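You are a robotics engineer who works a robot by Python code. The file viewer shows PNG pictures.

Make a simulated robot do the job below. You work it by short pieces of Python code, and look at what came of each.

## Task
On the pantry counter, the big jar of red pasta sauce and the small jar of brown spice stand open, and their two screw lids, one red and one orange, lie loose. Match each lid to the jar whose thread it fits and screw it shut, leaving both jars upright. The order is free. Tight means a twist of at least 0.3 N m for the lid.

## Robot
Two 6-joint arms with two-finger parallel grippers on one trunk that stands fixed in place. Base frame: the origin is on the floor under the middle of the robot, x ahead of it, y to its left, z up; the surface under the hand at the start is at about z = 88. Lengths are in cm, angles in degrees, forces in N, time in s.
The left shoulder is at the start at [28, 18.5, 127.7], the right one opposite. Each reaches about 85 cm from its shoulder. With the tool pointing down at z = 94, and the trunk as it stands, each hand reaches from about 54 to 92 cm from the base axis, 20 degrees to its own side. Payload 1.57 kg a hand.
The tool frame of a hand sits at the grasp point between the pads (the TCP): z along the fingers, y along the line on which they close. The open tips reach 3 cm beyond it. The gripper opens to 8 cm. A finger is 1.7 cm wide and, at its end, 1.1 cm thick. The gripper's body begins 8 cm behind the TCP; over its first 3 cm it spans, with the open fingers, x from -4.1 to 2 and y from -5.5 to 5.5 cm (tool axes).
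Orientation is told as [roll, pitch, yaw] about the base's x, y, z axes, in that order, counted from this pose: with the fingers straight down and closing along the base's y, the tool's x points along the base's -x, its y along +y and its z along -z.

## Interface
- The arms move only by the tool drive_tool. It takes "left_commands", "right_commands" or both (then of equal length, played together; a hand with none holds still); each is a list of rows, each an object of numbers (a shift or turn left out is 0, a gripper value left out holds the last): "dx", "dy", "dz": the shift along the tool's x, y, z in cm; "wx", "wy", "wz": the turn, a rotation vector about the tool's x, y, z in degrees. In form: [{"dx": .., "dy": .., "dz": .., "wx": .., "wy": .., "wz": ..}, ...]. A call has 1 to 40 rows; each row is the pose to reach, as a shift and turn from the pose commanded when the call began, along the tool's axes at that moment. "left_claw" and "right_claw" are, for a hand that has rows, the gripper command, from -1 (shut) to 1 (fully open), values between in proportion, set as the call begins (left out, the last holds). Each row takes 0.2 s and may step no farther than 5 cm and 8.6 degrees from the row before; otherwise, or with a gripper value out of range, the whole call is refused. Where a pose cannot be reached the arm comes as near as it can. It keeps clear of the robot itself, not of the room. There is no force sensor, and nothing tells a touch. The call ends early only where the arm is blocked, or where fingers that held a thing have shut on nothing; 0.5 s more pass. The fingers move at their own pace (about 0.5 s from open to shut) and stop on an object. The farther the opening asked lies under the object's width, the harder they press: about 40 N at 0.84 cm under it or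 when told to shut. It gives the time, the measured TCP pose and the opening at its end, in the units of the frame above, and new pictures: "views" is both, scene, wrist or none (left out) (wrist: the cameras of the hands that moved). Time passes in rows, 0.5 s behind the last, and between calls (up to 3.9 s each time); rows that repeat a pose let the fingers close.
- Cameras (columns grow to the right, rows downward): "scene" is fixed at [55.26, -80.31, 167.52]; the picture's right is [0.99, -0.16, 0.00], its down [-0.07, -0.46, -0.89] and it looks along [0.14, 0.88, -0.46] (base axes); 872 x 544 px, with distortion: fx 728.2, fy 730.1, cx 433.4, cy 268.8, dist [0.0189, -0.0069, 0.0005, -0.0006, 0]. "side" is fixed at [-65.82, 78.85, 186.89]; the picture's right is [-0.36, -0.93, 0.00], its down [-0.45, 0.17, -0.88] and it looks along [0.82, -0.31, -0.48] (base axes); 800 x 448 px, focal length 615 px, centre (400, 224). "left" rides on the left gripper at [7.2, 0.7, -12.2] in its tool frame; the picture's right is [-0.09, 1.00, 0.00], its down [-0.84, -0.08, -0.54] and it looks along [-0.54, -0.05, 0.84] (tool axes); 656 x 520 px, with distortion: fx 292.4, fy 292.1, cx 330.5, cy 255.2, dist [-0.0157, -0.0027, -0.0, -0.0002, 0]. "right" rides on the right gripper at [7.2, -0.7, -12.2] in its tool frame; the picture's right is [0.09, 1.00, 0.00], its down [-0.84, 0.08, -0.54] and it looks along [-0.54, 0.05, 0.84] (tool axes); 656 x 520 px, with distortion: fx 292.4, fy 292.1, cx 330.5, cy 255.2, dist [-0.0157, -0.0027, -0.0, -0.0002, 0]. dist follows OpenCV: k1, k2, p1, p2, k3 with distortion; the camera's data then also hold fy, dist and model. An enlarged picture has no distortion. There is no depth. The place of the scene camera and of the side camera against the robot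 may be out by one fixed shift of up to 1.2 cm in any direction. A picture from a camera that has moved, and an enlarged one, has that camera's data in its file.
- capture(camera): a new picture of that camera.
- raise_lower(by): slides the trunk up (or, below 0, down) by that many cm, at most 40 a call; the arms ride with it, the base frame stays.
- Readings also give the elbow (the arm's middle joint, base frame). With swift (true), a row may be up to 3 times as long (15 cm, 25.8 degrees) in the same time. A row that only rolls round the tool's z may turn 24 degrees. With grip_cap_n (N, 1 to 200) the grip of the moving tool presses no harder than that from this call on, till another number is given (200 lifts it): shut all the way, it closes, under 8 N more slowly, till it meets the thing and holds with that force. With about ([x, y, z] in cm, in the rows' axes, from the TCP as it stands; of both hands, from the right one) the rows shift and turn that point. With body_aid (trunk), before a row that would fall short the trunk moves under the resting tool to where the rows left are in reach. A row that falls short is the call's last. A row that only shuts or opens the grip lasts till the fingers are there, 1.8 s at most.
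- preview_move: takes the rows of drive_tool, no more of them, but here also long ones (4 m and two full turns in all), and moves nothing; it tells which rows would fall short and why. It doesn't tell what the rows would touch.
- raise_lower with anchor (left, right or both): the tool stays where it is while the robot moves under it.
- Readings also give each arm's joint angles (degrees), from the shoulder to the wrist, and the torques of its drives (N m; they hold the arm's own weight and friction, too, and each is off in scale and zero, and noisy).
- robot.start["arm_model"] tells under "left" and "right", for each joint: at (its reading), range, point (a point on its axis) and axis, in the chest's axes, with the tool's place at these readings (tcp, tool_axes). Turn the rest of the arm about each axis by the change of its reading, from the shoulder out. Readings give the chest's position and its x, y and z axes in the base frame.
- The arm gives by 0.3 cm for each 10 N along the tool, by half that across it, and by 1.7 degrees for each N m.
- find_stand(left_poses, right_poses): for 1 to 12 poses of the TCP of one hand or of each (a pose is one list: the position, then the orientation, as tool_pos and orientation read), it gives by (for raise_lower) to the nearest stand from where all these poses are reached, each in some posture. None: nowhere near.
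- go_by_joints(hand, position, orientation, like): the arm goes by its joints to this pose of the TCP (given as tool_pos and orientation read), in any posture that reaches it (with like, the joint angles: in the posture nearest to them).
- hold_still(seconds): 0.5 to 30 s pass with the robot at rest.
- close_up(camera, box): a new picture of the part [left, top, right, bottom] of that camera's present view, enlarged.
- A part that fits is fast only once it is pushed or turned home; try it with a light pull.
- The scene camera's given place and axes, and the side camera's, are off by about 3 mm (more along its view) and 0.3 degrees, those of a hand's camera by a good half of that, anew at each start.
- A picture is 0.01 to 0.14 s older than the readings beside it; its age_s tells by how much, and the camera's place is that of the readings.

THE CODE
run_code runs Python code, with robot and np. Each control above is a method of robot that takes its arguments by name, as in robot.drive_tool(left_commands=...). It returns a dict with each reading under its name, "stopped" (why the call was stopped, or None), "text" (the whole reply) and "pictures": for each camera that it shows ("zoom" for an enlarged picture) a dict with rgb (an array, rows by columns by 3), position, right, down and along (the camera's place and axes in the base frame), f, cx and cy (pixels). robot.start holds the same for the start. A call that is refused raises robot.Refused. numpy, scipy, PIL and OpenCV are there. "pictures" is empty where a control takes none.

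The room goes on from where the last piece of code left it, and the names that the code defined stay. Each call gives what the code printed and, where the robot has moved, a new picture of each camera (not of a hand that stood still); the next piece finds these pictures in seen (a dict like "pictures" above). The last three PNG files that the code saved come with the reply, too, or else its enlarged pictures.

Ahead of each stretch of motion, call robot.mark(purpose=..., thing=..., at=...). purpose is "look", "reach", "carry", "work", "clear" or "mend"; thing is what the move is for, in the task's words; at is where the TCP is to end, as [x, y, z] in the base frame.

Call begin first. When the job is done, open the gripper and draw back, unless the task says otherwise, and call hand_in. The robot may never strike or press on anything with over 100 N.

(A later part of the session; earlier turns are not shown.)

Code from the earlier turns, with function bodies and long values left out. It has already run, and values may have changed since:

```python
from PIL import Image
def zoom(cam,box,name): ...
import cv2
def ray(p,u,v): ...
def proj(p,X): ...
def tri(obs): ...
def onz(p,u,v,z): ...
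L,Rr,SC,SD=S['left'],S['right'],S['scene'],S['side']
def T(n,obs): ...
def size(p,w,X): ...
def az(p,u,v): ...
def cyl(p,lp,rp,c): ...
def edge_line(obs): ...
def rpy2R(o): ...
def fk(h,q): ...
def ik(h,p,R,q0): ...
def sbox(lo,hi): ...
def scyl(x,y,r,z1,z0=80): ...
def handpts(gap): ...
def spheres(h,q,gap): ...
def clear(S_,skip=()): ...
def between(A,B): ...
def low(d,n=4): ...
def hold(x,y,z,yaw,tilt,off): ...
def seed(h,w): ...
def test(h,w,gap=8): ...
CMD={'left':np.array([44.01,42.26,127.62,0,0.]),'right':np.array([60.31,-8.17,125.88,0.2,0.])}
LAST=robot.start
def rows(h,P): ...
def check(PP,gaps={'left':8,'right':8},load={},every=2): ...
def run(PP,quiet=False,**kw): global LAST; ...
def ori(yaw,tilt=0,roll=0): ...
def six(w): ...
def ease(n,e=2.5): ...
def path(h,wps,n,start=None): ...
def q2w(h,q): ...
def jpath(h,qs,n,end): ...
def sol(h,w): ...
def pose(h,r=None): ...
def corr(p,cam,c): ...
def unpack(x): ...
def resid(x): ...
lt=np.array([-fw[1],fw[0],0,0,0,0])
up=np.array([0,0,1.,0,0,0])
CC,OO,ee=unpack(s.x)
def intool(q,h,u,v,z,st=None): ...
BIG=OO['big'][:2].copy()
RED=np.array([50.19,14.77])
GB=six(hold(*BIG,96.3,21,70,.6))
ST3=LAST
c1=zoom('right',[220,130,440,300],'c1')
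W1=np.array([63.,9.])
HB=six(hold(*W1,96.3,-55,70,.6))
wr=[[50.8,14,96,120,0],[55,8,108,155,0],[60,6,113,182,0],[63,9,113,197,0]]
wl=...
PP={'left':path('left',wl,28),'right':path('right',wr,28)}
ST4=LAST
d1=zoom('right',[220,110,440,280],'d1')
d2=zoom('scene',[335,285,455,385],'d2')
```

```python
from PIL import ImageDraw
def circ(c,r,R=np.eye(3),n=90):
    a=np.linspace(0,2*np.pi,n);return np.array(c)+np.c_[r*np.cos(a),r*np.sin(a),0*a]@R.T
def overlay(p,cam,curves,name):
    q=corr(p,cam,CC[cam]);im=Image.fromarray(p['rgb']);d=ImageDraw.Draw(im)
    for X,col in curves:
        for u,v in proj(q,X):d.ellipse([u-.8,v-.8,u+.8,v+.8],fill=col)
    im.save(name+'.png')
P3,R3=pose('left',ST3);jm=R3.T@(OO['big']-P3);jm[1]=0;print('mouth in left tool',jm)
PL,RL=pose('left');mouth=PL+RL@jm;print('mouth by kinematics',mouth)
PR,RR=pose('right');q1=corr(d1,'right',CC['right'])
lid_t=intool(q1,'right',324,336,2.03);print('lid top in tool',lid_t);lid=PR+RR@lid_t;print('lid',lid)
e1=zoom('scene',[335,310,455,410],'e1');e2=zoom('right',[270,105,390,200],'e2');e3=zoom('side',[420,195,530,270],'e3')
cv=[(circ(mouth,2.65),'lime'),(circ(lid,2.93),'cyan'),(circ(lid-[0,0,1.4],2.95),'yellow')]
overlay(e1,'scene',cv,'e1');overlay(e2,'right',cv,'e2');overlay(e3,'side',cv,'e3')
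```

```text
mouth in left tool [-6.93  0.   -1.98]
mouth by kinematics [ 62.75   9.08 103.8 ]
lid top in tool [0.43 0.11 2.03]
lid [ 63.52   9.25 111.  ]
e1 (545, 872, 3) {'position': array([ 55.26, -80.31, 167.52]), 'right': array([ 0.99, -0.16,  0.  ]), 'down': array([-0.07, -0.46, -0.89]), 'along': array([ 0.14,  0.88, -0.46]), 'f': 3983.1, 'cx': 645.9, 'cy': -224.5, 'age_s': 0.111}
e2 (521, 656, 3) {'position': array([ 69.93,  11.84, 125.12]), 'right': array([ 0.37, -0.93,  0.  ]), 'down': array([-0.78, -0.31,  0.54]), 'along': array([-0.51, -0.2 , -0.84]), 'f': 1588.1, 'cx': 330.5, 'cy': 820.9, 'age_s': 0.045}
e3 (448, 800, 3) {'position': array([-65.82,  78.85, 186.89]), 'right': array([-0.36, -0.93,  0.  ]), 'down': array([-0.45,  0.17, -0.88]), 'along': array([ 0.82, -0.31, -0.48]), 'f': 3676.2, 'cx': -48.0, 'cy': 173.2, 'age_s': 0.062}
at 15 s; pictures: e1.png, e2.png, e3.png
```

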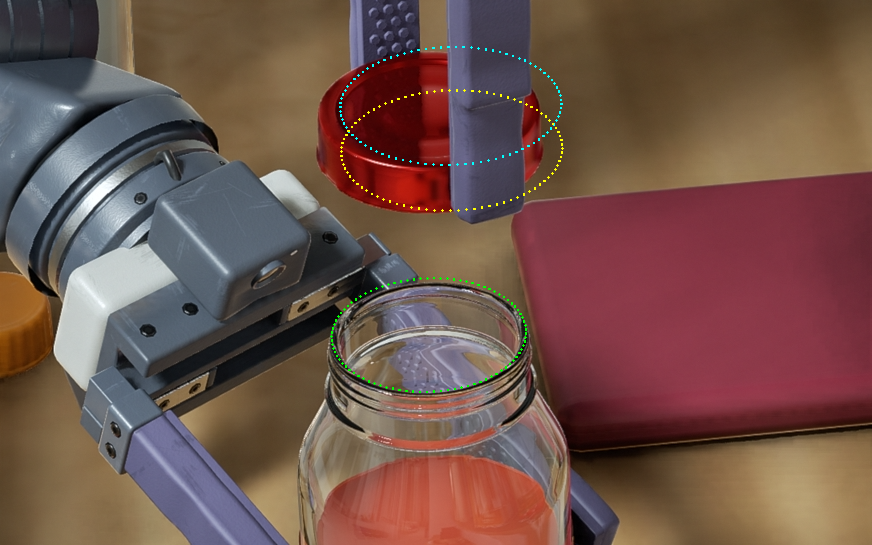

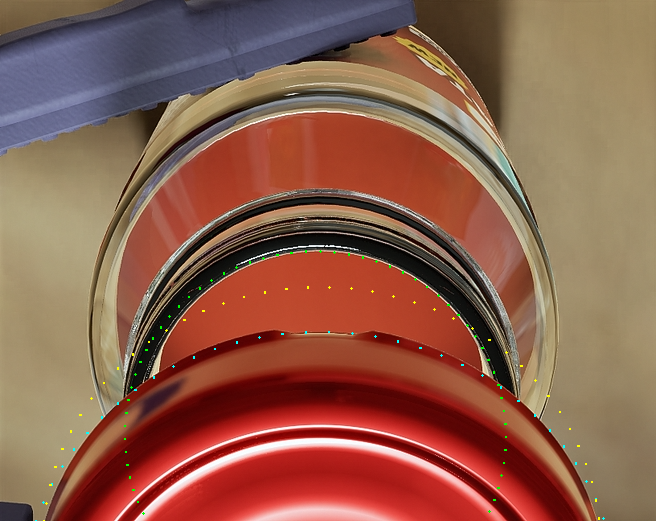

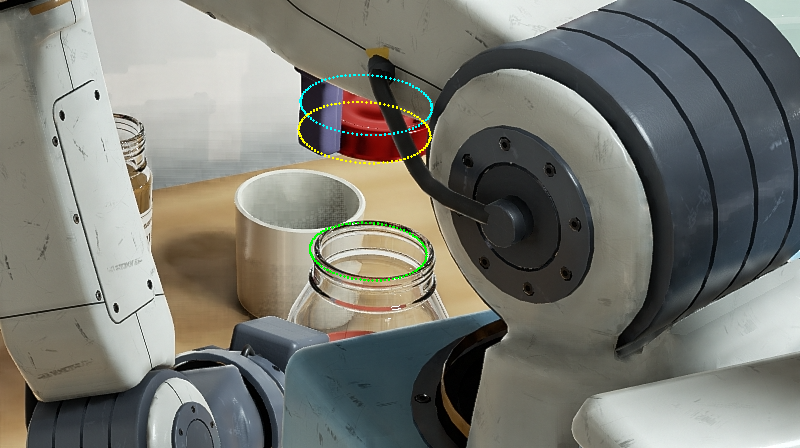

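```python
def fitcirc(E):
    E=np.array(E)[:,:2];k=np.linalg.lstsq(np.c_[2*E,np.ones(len(E))],(E**2).sum(1),rcond=None)[0];r=np.sqrt(k[2]+k[:2]@k[:2])
    return k[:2],round(float(r),3),round(float(np.abs(np.linalg.norm(E-k[:2],axis=1)-r).std()),3)
def redoutline(p,seedpt):
    a=cv2.GaussianBlur(p['rgb'],(3,3),0).astype(float);m=((a[...,0]>2.2*a[...,1])&(a[...,0]>1.8*a[...,2])&(a[...,0]>20)).astype(np.uint8)
    m=cv2.morphologyEx(m,cv2.MORPH_CLOSE,np.ones((5,5),np.uint8))
    cs,_=cv2.findContours(m,cv2.RETR_EXTERNAL,cv2.CHAIN_APPROX_NONE);return max(cs,key=cv2.contourArea)[:,0,:]
for p,st,v0 in((c1,ST3,300),(d1,ST4,360)):
    c=redoutline(p,None);far=c[c[:,1]>v0][::6];q=corr(p,'right',CC['right'])
    for z in(1.9,2.1,2.3):print('far rim',z,fitcirc([intool(q,'right',u,v,z,st) for u,v in far]))
q=corr(c1,'right',CC['right']);c=redoutline(c1,None);near=c[(c[:,1]<200)&(np.abs(c[:,0]-325)>45)][::4]
for z in(3.2,3.4,3.6):print('near bottom rim',z,fitcirc([intool(q,'right',u,v,z,ST3) for u,v in near]),intool(q,'right',325,113,z,ST3))
print('groove',[fitcirc([intool(q1,'right',u,v,z) for u,v in[(325,226),(190,340),(462,352),(325,468),(232,262),(420,266)]]) for z in(2,2.2)])
qs=corr(e1,'scene',CC['scene']);qd=corr(e3,'side',CC['side']);qh=corr(e2,'right',CC['right'])
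print('mouth fixed cams',tri([(qs,430.5,337),(qd,373,253.5)]))
for z in(103.5,103.7,103.9):
    print(z,'scene',onz(qs,430.5,337,z),'side',onz(qd,373,253.5,z),'hand inner',fitcirc([onz(qh,u,v,z) for u,v in[(322,251),(160,370),(483,372),(200,304),(440,298),(250,267),(390,265)]]))
print('bead',[fitcirc([onz(qh,u,v,z) for u,v in[(324,188),(123,385),(522,385),(180,255),(465,252)]]) for z in(101.8,102.1)])
print('lid scene',onz(qs,430,132.5,110.25))
qq=corr(d2,'scene',CC['scene']);print([proj(qq,PR+RR@[x,y,3]) for x in(-.85,.85) for y in(3,4.05)])
```

```text
far rim 1.9 (array([-0.02,  0.12]), 2.83, 0.027)
far rim 2.1 (array([-0.12,  0.13]), 2.87, 0.027)
far rim 2.3 (array([-0.23,  0.13]), 2.911, 0.027)
far rim 1.9 (array([0.05, 0.13]), 2.891, 0.008)
far rim 2.1 (array([-0.05,  0.14]), 2.932, 0.008)
far rim 2.3 (array([-0.15,  0.14]), 2.973, 0.008)
near bottom rim 3.2 (array([-0.  ,  0.13]), 3.045, 0.005) [ 2.99 -0.1   3.2 ]
near bottom rim 3.4 (array([-0.1 ,  0.14]), 3.085, 0.005) [ 2.93 -0.1   3.4 ]
near bottom rim 3.6 (array([-0.2 ,  0.15]), 3.125, 0.005) [ 2.87 -0.1   3.6 ]
groove [(array([-0.01,  0.17]), 2.471, 0.012), (array([-0.11,  0.18]), 2.506, 0.012)]
mouth fixed cams (array([ 62.72,   8.91, 103.73]), array([[-0.05, -0.03, -0.05],
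       [ 0.05,  0.03,  0.05]]))
103.5 scene [ 62.81   9.35 103.5 ] side [ 62.95   8.72 103.5 ] hand inner (array([63.01,  9.09]), 2.342, 0.005)
103.7 scene [ 62.79   9.07 103.7 ] side [ 62.64   8.89 103.7 ] hand inner (array([63.07,  9.11]), 2.32, 0.005)
103.9 scene [ 62.76   8.79 103.9 ] side [ 62.33   9.06 103.9 ] hand inner (array([63.14,  9.14]), 2.298, 0.005)
bead [(array([62.79,  9.  ]), 2.974, 0.016), (array([62.89,  9.03]), 2.936, 0.016)]
lid scene [ 62.93   9.13 110.25]
[array([[449.21, 336.94]]), array([[465.01, 357.41]]), array([[509.25, 321.79]]), array([[525.44, 342.  ]])]
at 15 s; pictures: none, as the robot has not moved
```

```python
robot.mark(purpose='carry',thing='red lid onto the big jar',at=[62.9,9.05,106.4])
run({'left':path('left',[HB-.2*up],7),'right':path('right',[[62.9,9.02,107.45,203,0]],7)})
ST5=LAST
def lookB(n):
    return zoom('right',[220,110,440,280],n+'1'),zoom('scene',[335,320,455,410],n+'2'),zoom('side',[420,200,530,270],n+'3')
f1,f2,f3=lookB('f')
```

```text
left cmd [ 62.68   9.46  96.31 -55.    70.     0.  ] pos [62.51, 9.52, 96.6] [0.1, -70.1, -55.0] gap 7.53 
   q [20.3, 75.9, 0.0, 128.7, -68.3, -77.9, -24.3] tq [0.32, -13.02, -0.1, 1.35, 0.08, -0.24, -0.09]
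right cmd [ 62.9    9.02 107.45 203.     0.     0.  ] pos [63.03, 8.96, 107.53] [0.0, 0.0, -157.0] gap 5.88 
   q [-38.2, 39.7, 0.0, 102.1, 0.0, 38.3, -164.7] tq [0.05, -12.58, 0.07, -3.8, 0.07, -0.09, 0.02]
t 16.5 chest [27.94, 0.02, 127.68]
f1 (521, 656, 3) {'position': array([ 69.39,  12.48, 119.63]), 'right': array([ 0.47, -0.88,  0.  ]), 'down': array([-0.74, -0.4 ,  0.54]), 'along': array([-0.48, -0.26, -0.84]), 'f': 866.2, 'cx': 329.3, 'cy': 440.3, 'age_s': 0.03}
f2 (545, 872, 3) {'position': array([ 55.26, -80.31, 167.52]), 'right': array([ 0.99, -0.16,  0.  ]), 'down': array([-0.07, -0.46, -0.89]), 'along': array([ 0.14,  0.88, -0.46]), 'f': 4426.1, 'cx': 669.2, 'cy': -310.0, 'age_s': 0.062}
f3 (448, 800, 3) {'position': array([-65.82,  78.85, 186.89]), 'right': array([-0.36, -0.93,  0.  ]), 'down': array([-0.45,  0.17, -0.88]), 'along': array([ 0.82, -0.31, -0.48]), 'f': 3938.8, 'cx': -80.0, 'cy': 153.6, 'age_s': 0.079}
at 17 s; pictures: scene, right, side, f1.png, f2.png, f3.png
```

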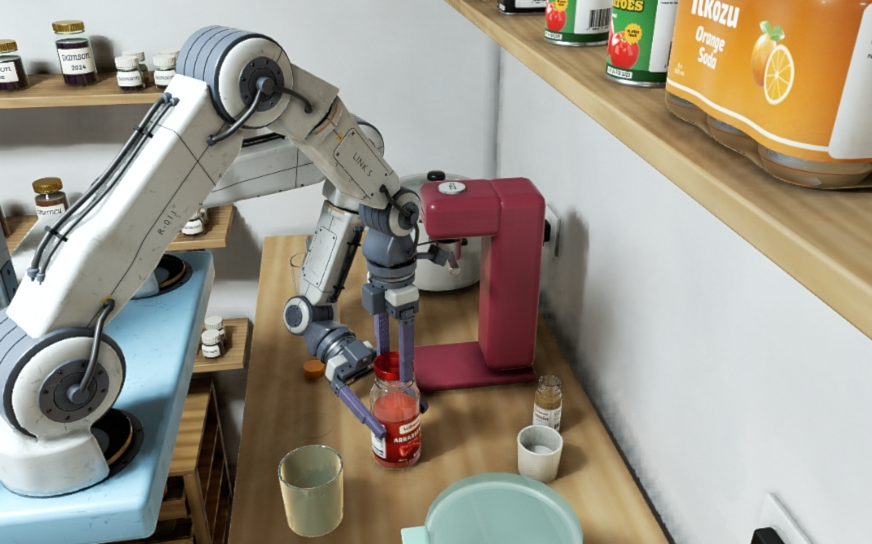

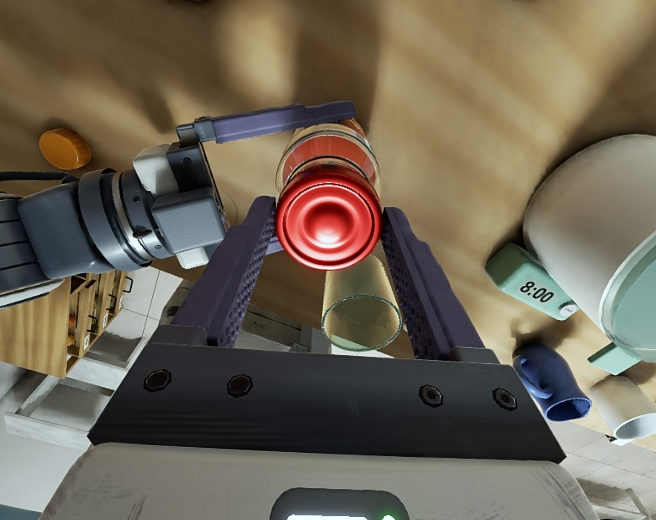

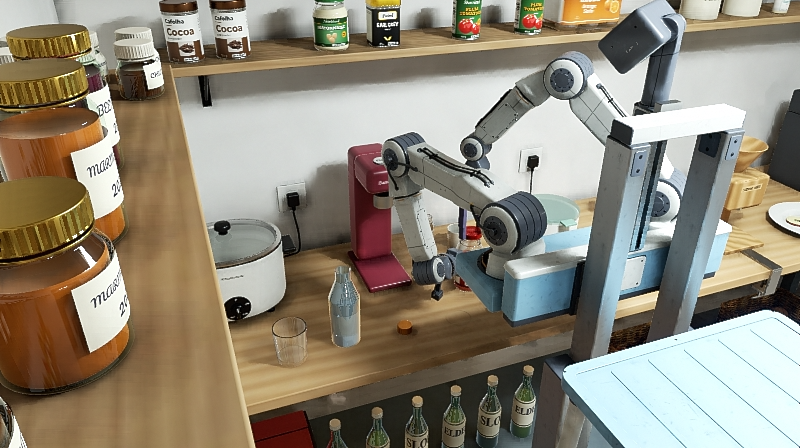

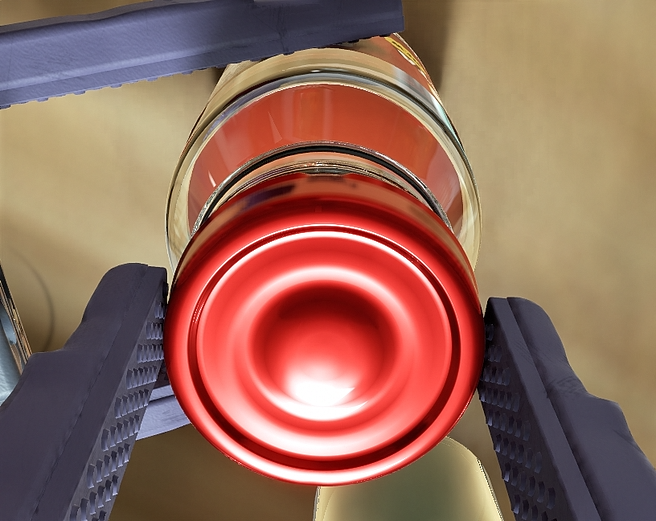

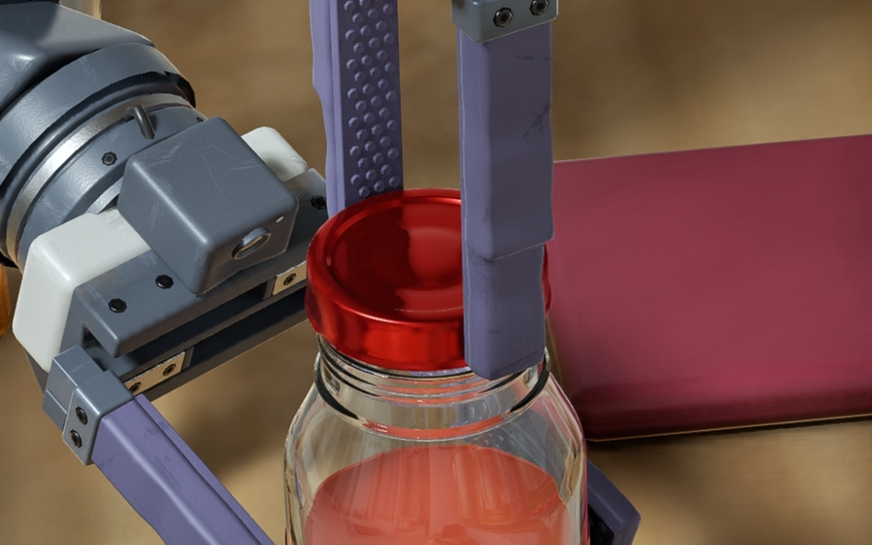

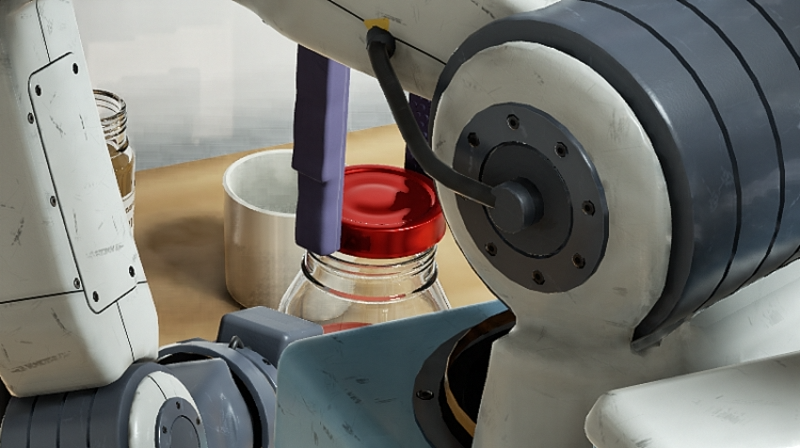

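```python
qh=corr(f1,'right',CC['right']);PR,RR=pose('right')
print('bead',[fitcirc([onz(qh,u,v,z) for u,v in[(322,141),(192,236),(452,228),(240,171),(405,170)]]) for z in(101.9,102.2)],'lid',PR+RR@[-.03,.135,3.3])
m=cyl(qh,[(166,228)],[(482,228)],[62.95,9.05])
run({'right':path('right',[[62.88,9.2,106.45,203,0]],3)})
ST6=LAST
g1,g2,g3=lookB('g')
```

```text
bead [(array([62.93,  9.01]), 2.967, 0.01), (array([63.04,  9.07]), 2.917, 0.01)] lid [ 63.06   8.82 104.23]
az [179.31] [-124.59] diam 6.99 centre [76.18 15.84]
left cmd [ 62.68   9.46  96.31 -55.    70.     0.  ] pos [62.51, 9.53, 96.6] [0.0, -70.1, -54.8] gap 7.53 
   q [20.3, 75.9, 0.0, 128.7, -68.4, -77.9, -24.2] tq [0.27, -12.46, -0.04, 1.16, -0.2, -0.43, -0.04]
right cmd [ 62.88   9.2  106.45 203.     0.     0.  ] pos [62.98, 9.25, 106.45] [0.1, 0.0, -157.0] gap 5.88 
   q [-38.5, 41.1, 0.0, 101.8, -0.2, 37.2, -164.3] tq [-0.89, -12.71, 0.07, -4.17, 0.31, -0.18, 0.09]
t 17.6 chest [27.94, 0.02, 127.67]
g1 (521, 656, 3) {'position': array([ 69.22,  12.68, 118.71]), 'right': array([ 0.47, -0.88,  0.  ]), 'down': array([-0.74, -0.4 ,  0.54]), 'along': array([-0.48, -0.26, -0.84]), 'f': 866.2, 'cx': 329.3, 'cy': 440.3, 'age_s': 0.03}
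g2 (545, 872, 3) {'position': array([ 55.26, -80.31, 167.52]), 'right': array([ 0.99, -0.16,  0.  ]), 'down': array([-0.07, -0.46, -0.89]), 'along': array([ 0.14,  0.88, -0.46]), 'f': 4426.1, 'cx': 669.2, 'cy': -310.0, 'age_s': 0.096}
g3 (448, 800, 3) {'position': array([-65.82,  78.85, 186.89]), 'right': array([-0.36, -0.93,  0.  ]), 'down': array([-0.45,  0.17, -0.88]), 'along': array([ 0.82, -0.31, -0.48]), 'f': 3938.8, 'cx': -80.0, 'cy': 153.6, 'age_s': 0.113}
at 18 s; pictures: scene, right, side, g1.png, g2.png, g3.png
```

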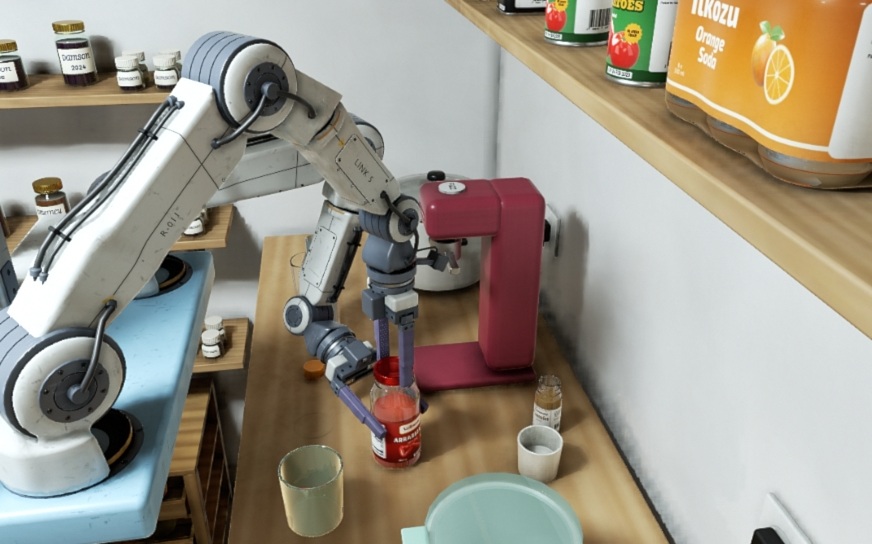

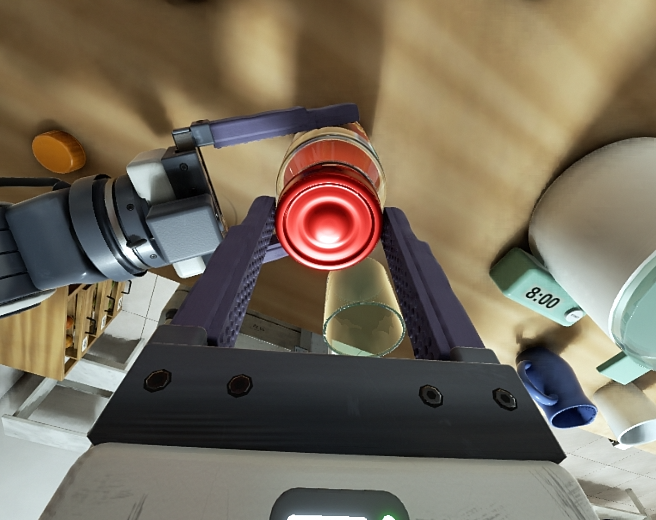

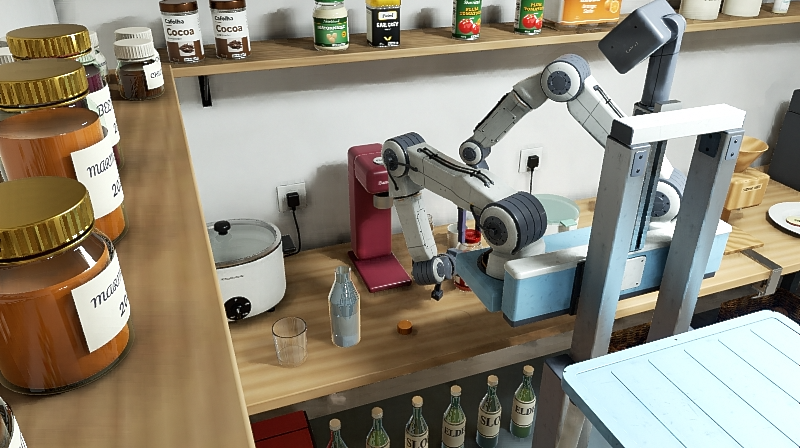

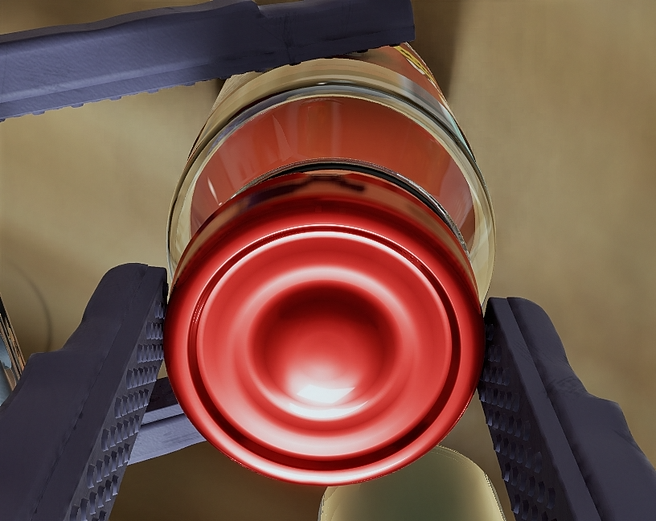

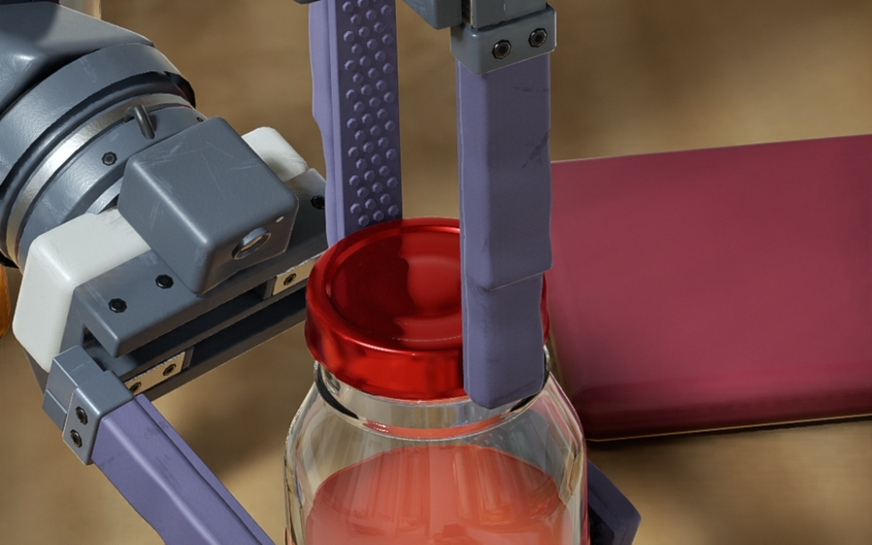

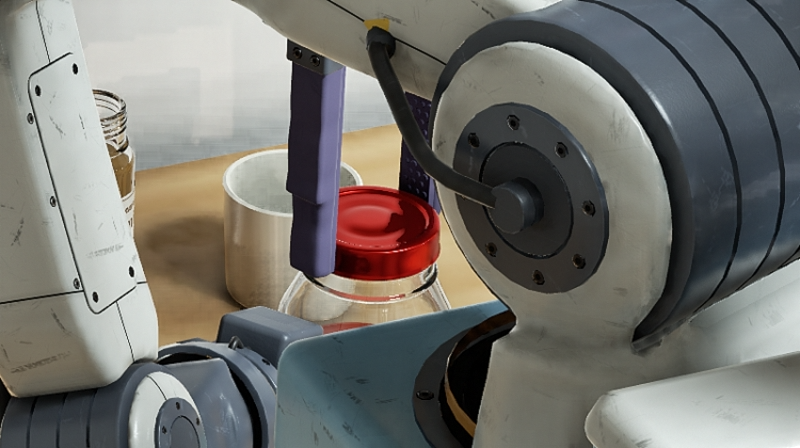

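```python
run({'right':path('right',[[62.9,9.14,106.0,203,0]],2)})
ST7=LAST
g1,g2,g3=lookB('g')
```

```text
left cmd [ 62.68   9.46  96.31 -55.    70.     0.  ] pos [62.57, 9.5, 96.62] [0.0, -70.2, -55.0] gap 7.53 
   q [20.4, 75.9, 0.0, 128.7, -68.4, -77.9, -24.3] tq [-0.28, -12.44, -0.02, 1.14, -0.37, -0.4, -0.08]
right cmd [ 62.9    9.14 106.   203.     0.     0.  ] pos [63.07, 9.12, 106.26] [0.3, 0.0, -157.1] gap 5.88 
   q [-38.5, 41.4, 0.0, 101.9, -0.5, 36.9, -164.1] tq [-0.87, -11.34, 0.04, -3.44, 0.89, -0.19, 0.02]
t 18.3 chest [27.92, 0.02, 127.68]
g1 (521, 656, 3) {'position': array([ 69.29,  12.7 , 118.43]), 'right': array([ 0.47, -0.88,  0.01]), 'down': array([-0.74, -0.39,  0.54]), 'along': array([-0.48, -0.26, -0.84]), 'f': 866.2, 'cx': 329.3, 'cy': 440.3, 'age_s': 0.047}
g2 (545, 872, 3) {'position': array([ 55.26, -80.31, 167.52]), 'right': array([ 0.99, -0.16,  0.  ]), 'down': array([-0.07, -0.46, -0.89]), 'along': array([ 0.14,  0.88, -0.46]), 'f': 4426.1, 'cx': 669.2, 'cy': -310.0, 'age_s': 0.079}
g3 (448, 800, 3) {'position': array([-65.82,  78.85, 186.89]), 'right': array([-0.36, -0.93,  0.  ]), 'down': array([-0.45,  0.17, -0.88]), 'along': array([ 0.82, -0.31, -0.48]), 'f': 3938.8, 'cx': -80.0, 'cy': 153.6, 'age_s': 0.097}
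at 18 s; pictures: scene, side, g1.png, g2.png, g3.png
```

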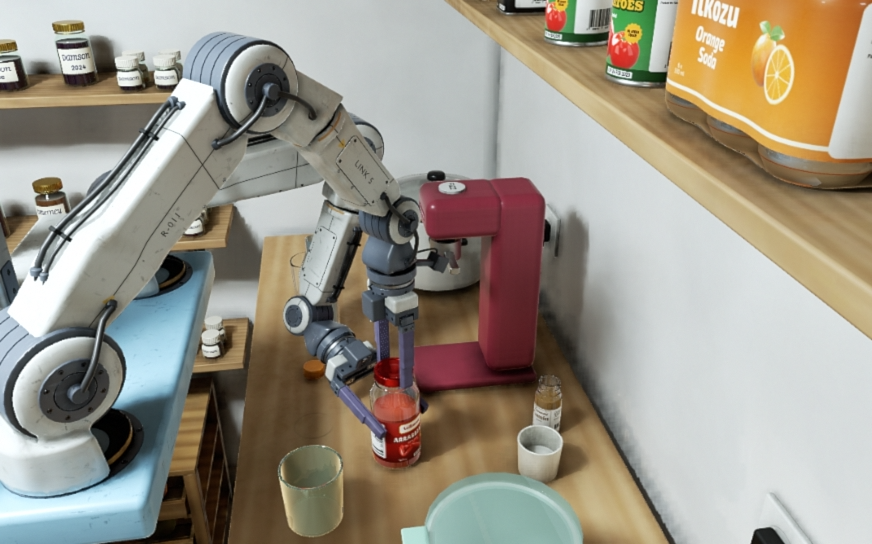

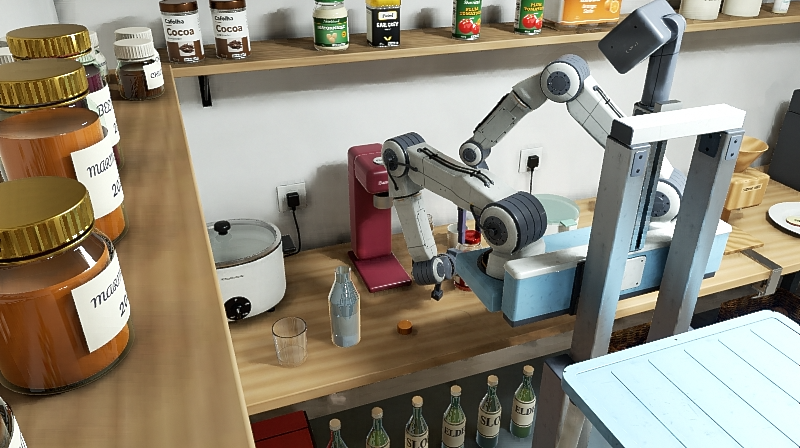

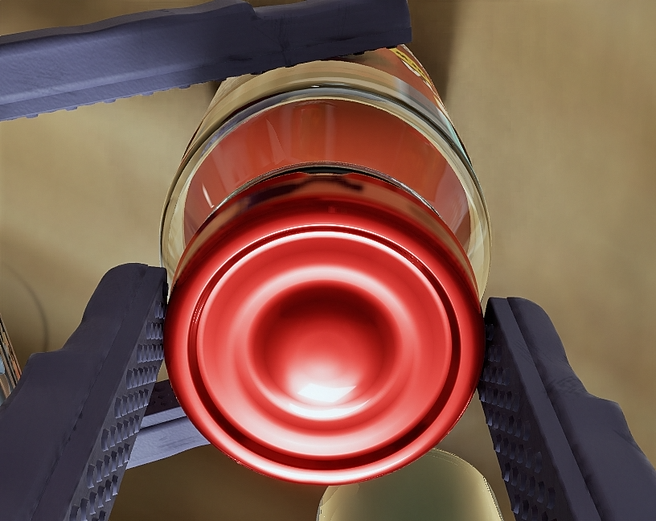

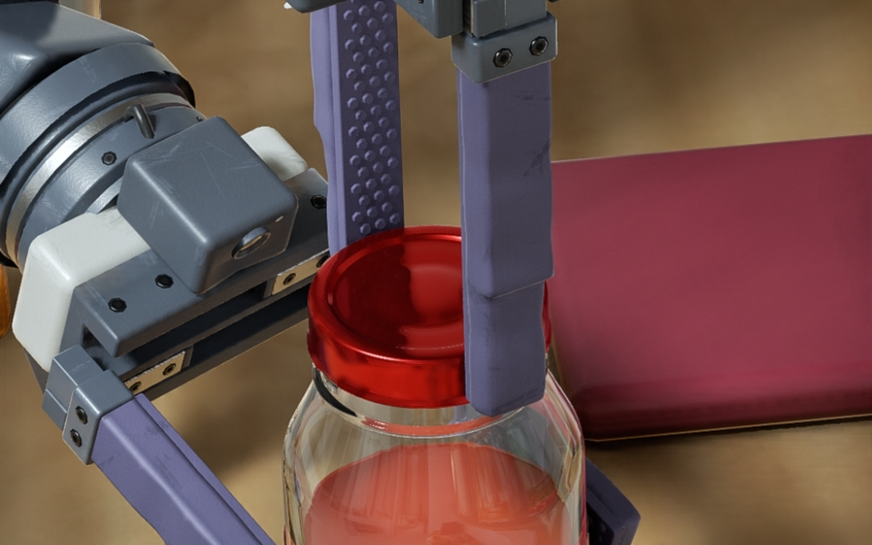

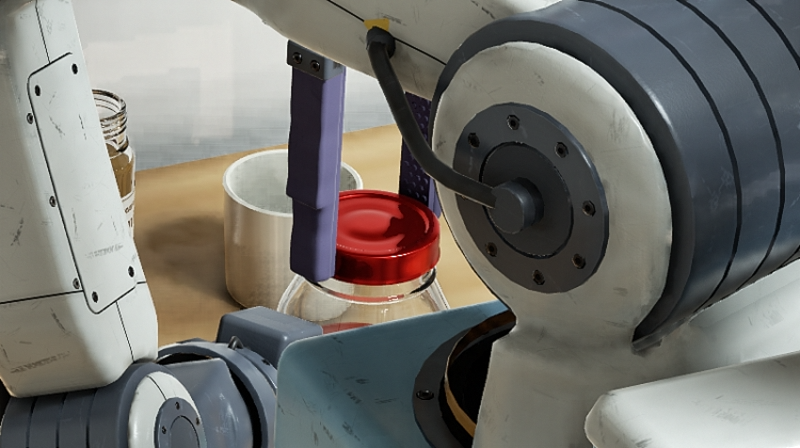

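```python
q=corr(g1,'right',CC['right']);tp=np.array([intool(q,'right',166,268,3),intool(q,'right',488,298,3)]);print(tp)
offR=np.array([-.03,float(np.clip(tp[:,1].mean(),0,.12)),0])
AX=np.array([62.98,9.06])+(ori(203)@offR)[:2];print(offR,AX)
def screw(h,ax,off,yaw1,z1_,step=20,**kw):
    y0,z0=CMD[h][3],CMD[h][2];n=max(1,int(np.ceil(abs(yaw1-y0)/step)));P=[]
    for u in np.arange(1,n+1)/n:
        y=y0+(yaw1-y0)*u;P.append(np.r_[ax-(ori(y)@off)[:2],z0+(z1_-z0)*u,y,0,0])
    return run({h:np.array(P)},**kw)
robot.mark(purpose='work',thing='red lid, screwed onto the big jar',at=[63.0,9.0,105.8])
screw('right',AX,offR,3,105.85,grip_cap_n=25)
ST8=LAST
g1,g2,g3=lookB('g')
```

```text
[[ 0.88 -3.15  3.  ]
 [ 0.87  2.92  3.  ]]
[-0.03  0.    0.  ] [62.95  9.05]
left cmd [ 62.68   9.46  96.31 -55.    70.     0.  ] pos [62.69, 9.43, 96.6] [-0.5, -70.0, -54.5] gap 7.53 
   q [20.2, 75.7, 0.0, 128.6, -68.4, -77.5, -23.8] tq [-0.4, -12.72, -0.09, 2.22, -0.26, -0.09, -0.2]
right cmd [ 62.92   9.05 105.85   3.     0.     0.  ] pos [62.83, 8.98, 106.03] [-0.5, 0.3, 3.2] gap 5.89 
   q [-38.4, 41.5, 0.0, 102.1, -0.3, 36.8, 35.5] tq [1.18, -12.71, 0.09, -4.87, 0.11, -0.79, 0.1]
t 20.9 chest [27.92, 0.01, 127.68]
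g1 (521, 656, 3) {'position': array([ 55.68,   8.05, 118.25]), 'right': array([-0.15,  0.99, -0.01]), 'down': array([0.83, 0.13, 0.54]), 'along': array([ 0.53,  0.07, -0.84]), 'f': 866.2, 'cx': 329.3, 'cy': 440.3, 'age_s': 0.048}
g2 (545, 872, 3) {'position': array([ 55.26, -80.31, 167.52]), 'right': array([ 0.99, -0.16,  0.  ]), 'down': array([-0.07, -0.46, -0.89]), 'along': array([ 0.14,  0.88, -0.46]), 'f': 4426.1, 'cx': 669.2, 'cy': -310.0, 'age_s': 0.08}
g3 (448, 800, 3) {'position': array([-65.82,  78.85, 186.89]), 'right': array([-0.36, -0.93,  0.  ]), 'down': array([-0.45,  0.17, -0.88]), 'along': array([ 0.82, -0.31, -0.48]), 'f': 3938.8, 'cx': -80.0, 'cy': 153.6, 'age_s': 0.098}
at 21 s; pictures: scene, right, side, g1.png, g2.png, g3.png
```

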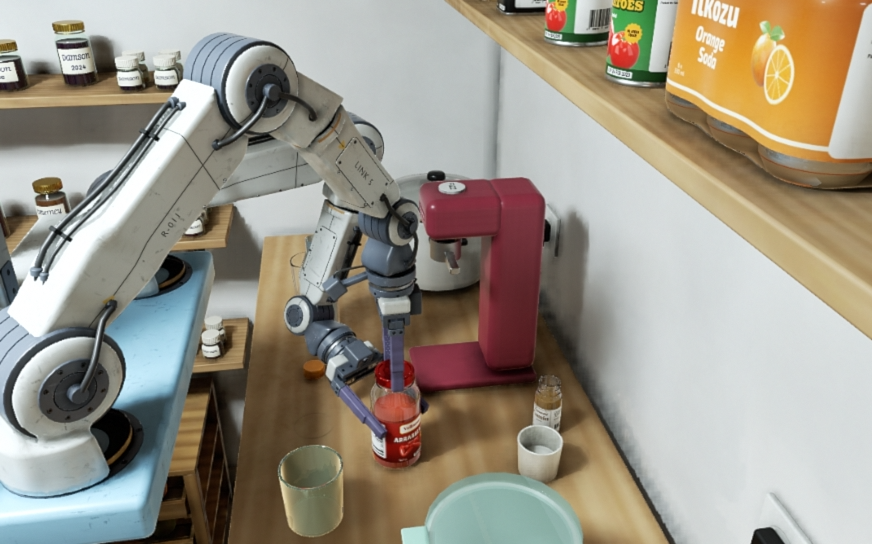

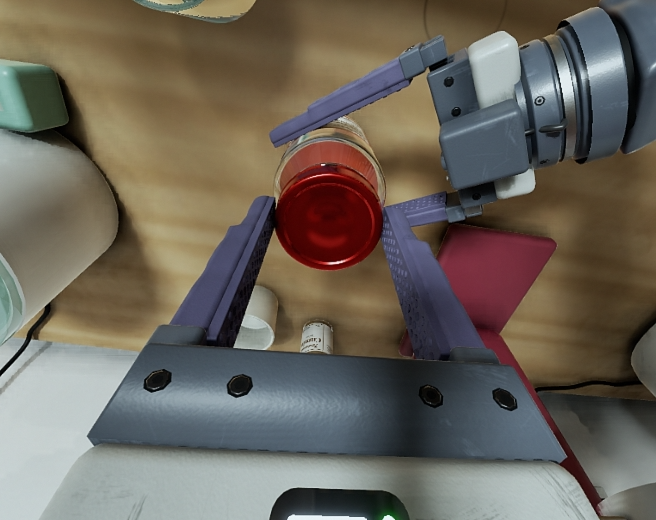

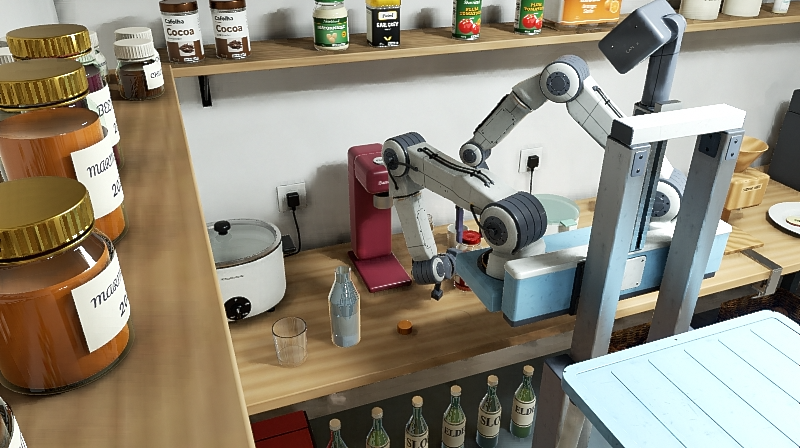

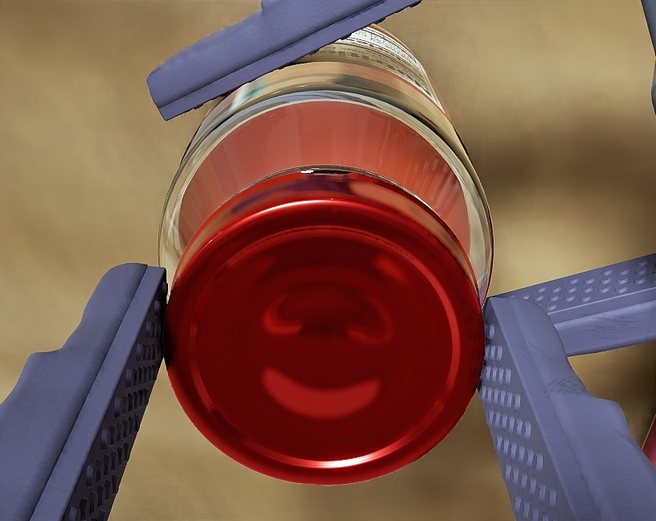

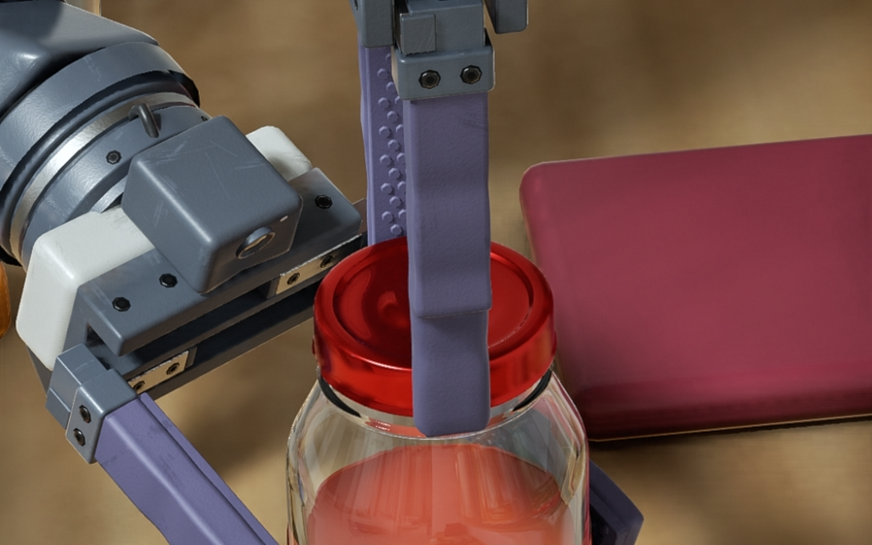

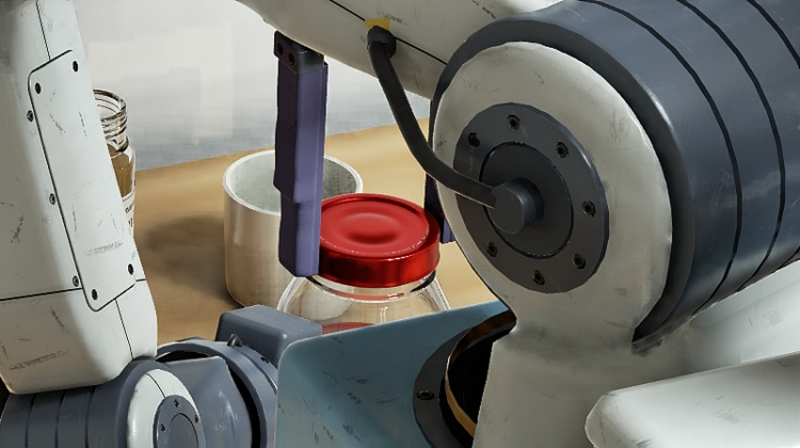

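```python
offR=np.array([-.18,0,0]);AX=np.array([62.83,8.98])
def brief(h):
    r=LAST;o='left' if h=='right' else 'right'
    print('cmd',CMD[h][:4],'pos',r[h+'_tool_pos'],r[h+'_orientation'],'j7',r[h+'_joint angles'][6],'tq',r[h+'_joint torques'],'gap',r[h+'_finger_gap'],'| holder',r[o+'_tool_pos'],r[o+'_orientation'],r[o+'_joint torques'])
for y,z in((-62,105.8),(-97,105.76),(-129,105.72)):
    r=screw('right',AX,offR,y,z,step=17,quiet=True);brief('right')
    if r['stopped'] or r['right_joint torques'][6]>.6:break
g1,g2,g3=lookB('g')
```

```text
Traceback (most recent call last):
  File "code25", line 7, in <module>
    r=screw('right',AX,offR,y,z,step=17,quiet=True);brief('right')
  File "code24", line 9, in screw
    return run({h:np.array(P)},**kw)
  File "code9", line 50, in run
    r=robot.drive_tool(**{h+'_commands':rows(h,P) for h,P in PP.items()},**kw);LAST=r
Refused: row 1 steps farther than a row can; nothing moved
at 21 s; pictures: scene, side
```

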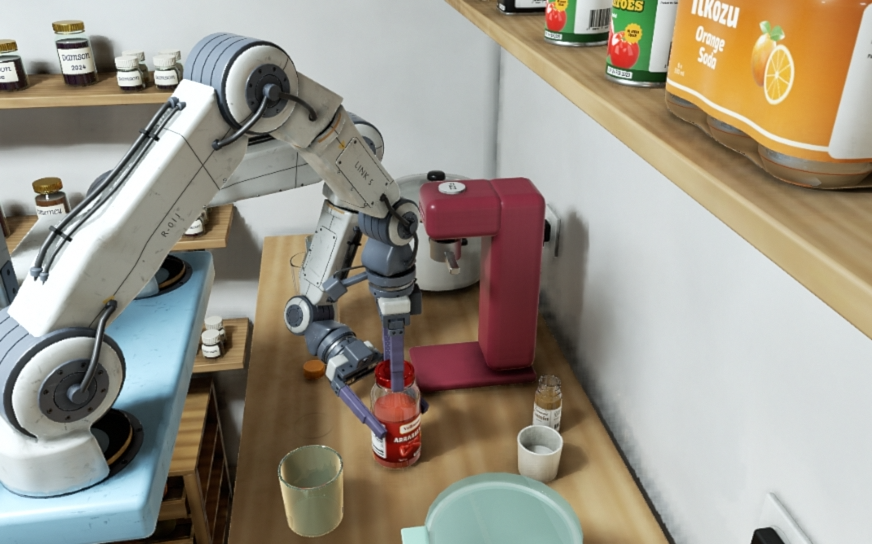

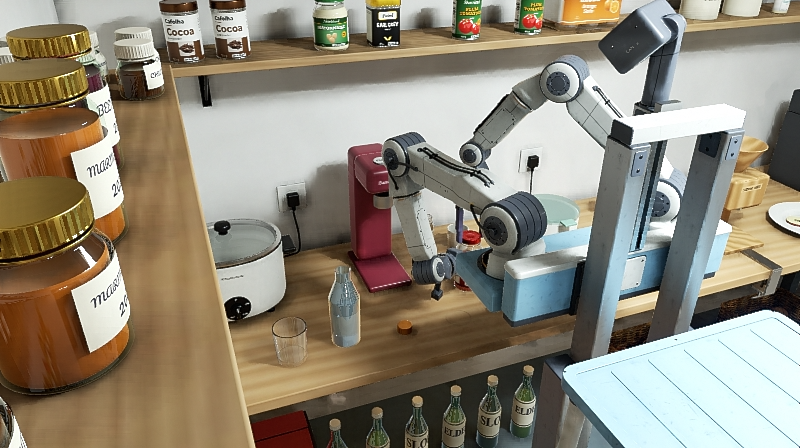

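```python
def screw(h,ax,off,yaw1,z1_,step=8.4,**kw):
    y0,z0=CMD[h][3],CMD[h][2];n=max(1,int(np.ceil(abs(yaw1-y0)/step)));P=[]
    e=CMD[h][:2]-(ax-(ori(y0)@off)[:2])
    for i,u in enumerate(np.arange(1,n+1)/n):
        y=y0+(yaw1-y0)*u;P.append(np.r_[ax-(ori(y)@off)[:2]+e*max(0,1-(i+1)/min(n,4)),z0+(z1_-z0)*u,y,0,0])
    return run({h:np.array(P)},**kw)
for y,z in((-63,105.8),(-96,105.76),(-129,105.72)):
    r=screw('right',AX,offR,y,z,quiet=True);brief('right')
    if r['stopped'] or r['right_joint torques'][6]>.6:break
g1,g2,g3=lookB('g')
```

```text
cmd [ 62.75   9.14 105.8  -63.  ] pos [62.74, 9.18, 105.9] [-0.4, 0.0, -62.1] j7 100.5 tq [-0.42, -12.1, 0.06, -3.57, 1.11, -0.3, 0.55] gap 5.89 | holder [62.49, 9.41, 96.6] [0.4, -70.3, -56.2] [0.38, -12.57, 0.04, 1.66, 0.03, -0.27, 0.2]
cmd [ 62.85   9.16 105.76 -96.  ] pos [62.72, 9.2, 105.89] [-0.1, 0.0, -95.2] j7 133.5 tq [1.32, -13.24, 0.08, -4.64, 0.82, -0.42, 0.58] gap 5.93 | holder [62.5, 9.38, 96.59] [0.2, -69.9, -56.4] [0.58, -12.14, -0.05, 1.84, 0.28, -0.4, 0.15]
cmd [  62.94    9.12  105.72 -129.  ] pos [63.25, 9.39, 105.93] [-0.1, 0.5, -127.8] j7 165.9 tq [1.56, -12.2, 0.11, -1.45, 0.51, 0.49, 0.81] gap 5.97 | holder [62.58, 9.35, 96.62] [1.1, -70.0, -57.5] [1.74, -11.91, 0.07, 1.57, 0.72, -0.21, 0.41]
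g1 (521, 656, 3) {'position': array([ 66.93,  15.36, 118.02]), 'right': array([ 0.84, -0.54, -0.  ]), 'down': array([-0.45, -0.71,  0.54]), 'along': array([-0.29, -0.45, -0.84]), 'f': 866.2, 'cx': 329.3, 'cy': 440.3, 'age_s': 0.034}
g2 (545, 872, 3) {'position': array([ 55.26, -80.31, 167.52]), 'right': array([ 0.99, -0.16,  0.  ]), 'down': array([-0.07, -0.46, -0.89]), 'along': array([ 0.14,  0.88, -0.46]), 'f': 4426.1, 'cx': 669.2, 'cy': -310.0, 'age_s': 0.099}
g3 (448, 800, 3) {'position': array([-65.82,  78.85, 186.89]), 'right': array([-0.36, -0.93,  0.  ]), 'down': array([-0.45,  0.17, -0.88]), 'along': array([ 0.82, -0.31, -0.48]), 'f': 3938.8, 'cx': -80.0, 'cy': 153.6, 'age_s': 0.05}
at 26 s; pictures: scene, right, left, side, g1.png, g2.png, g3.png
```

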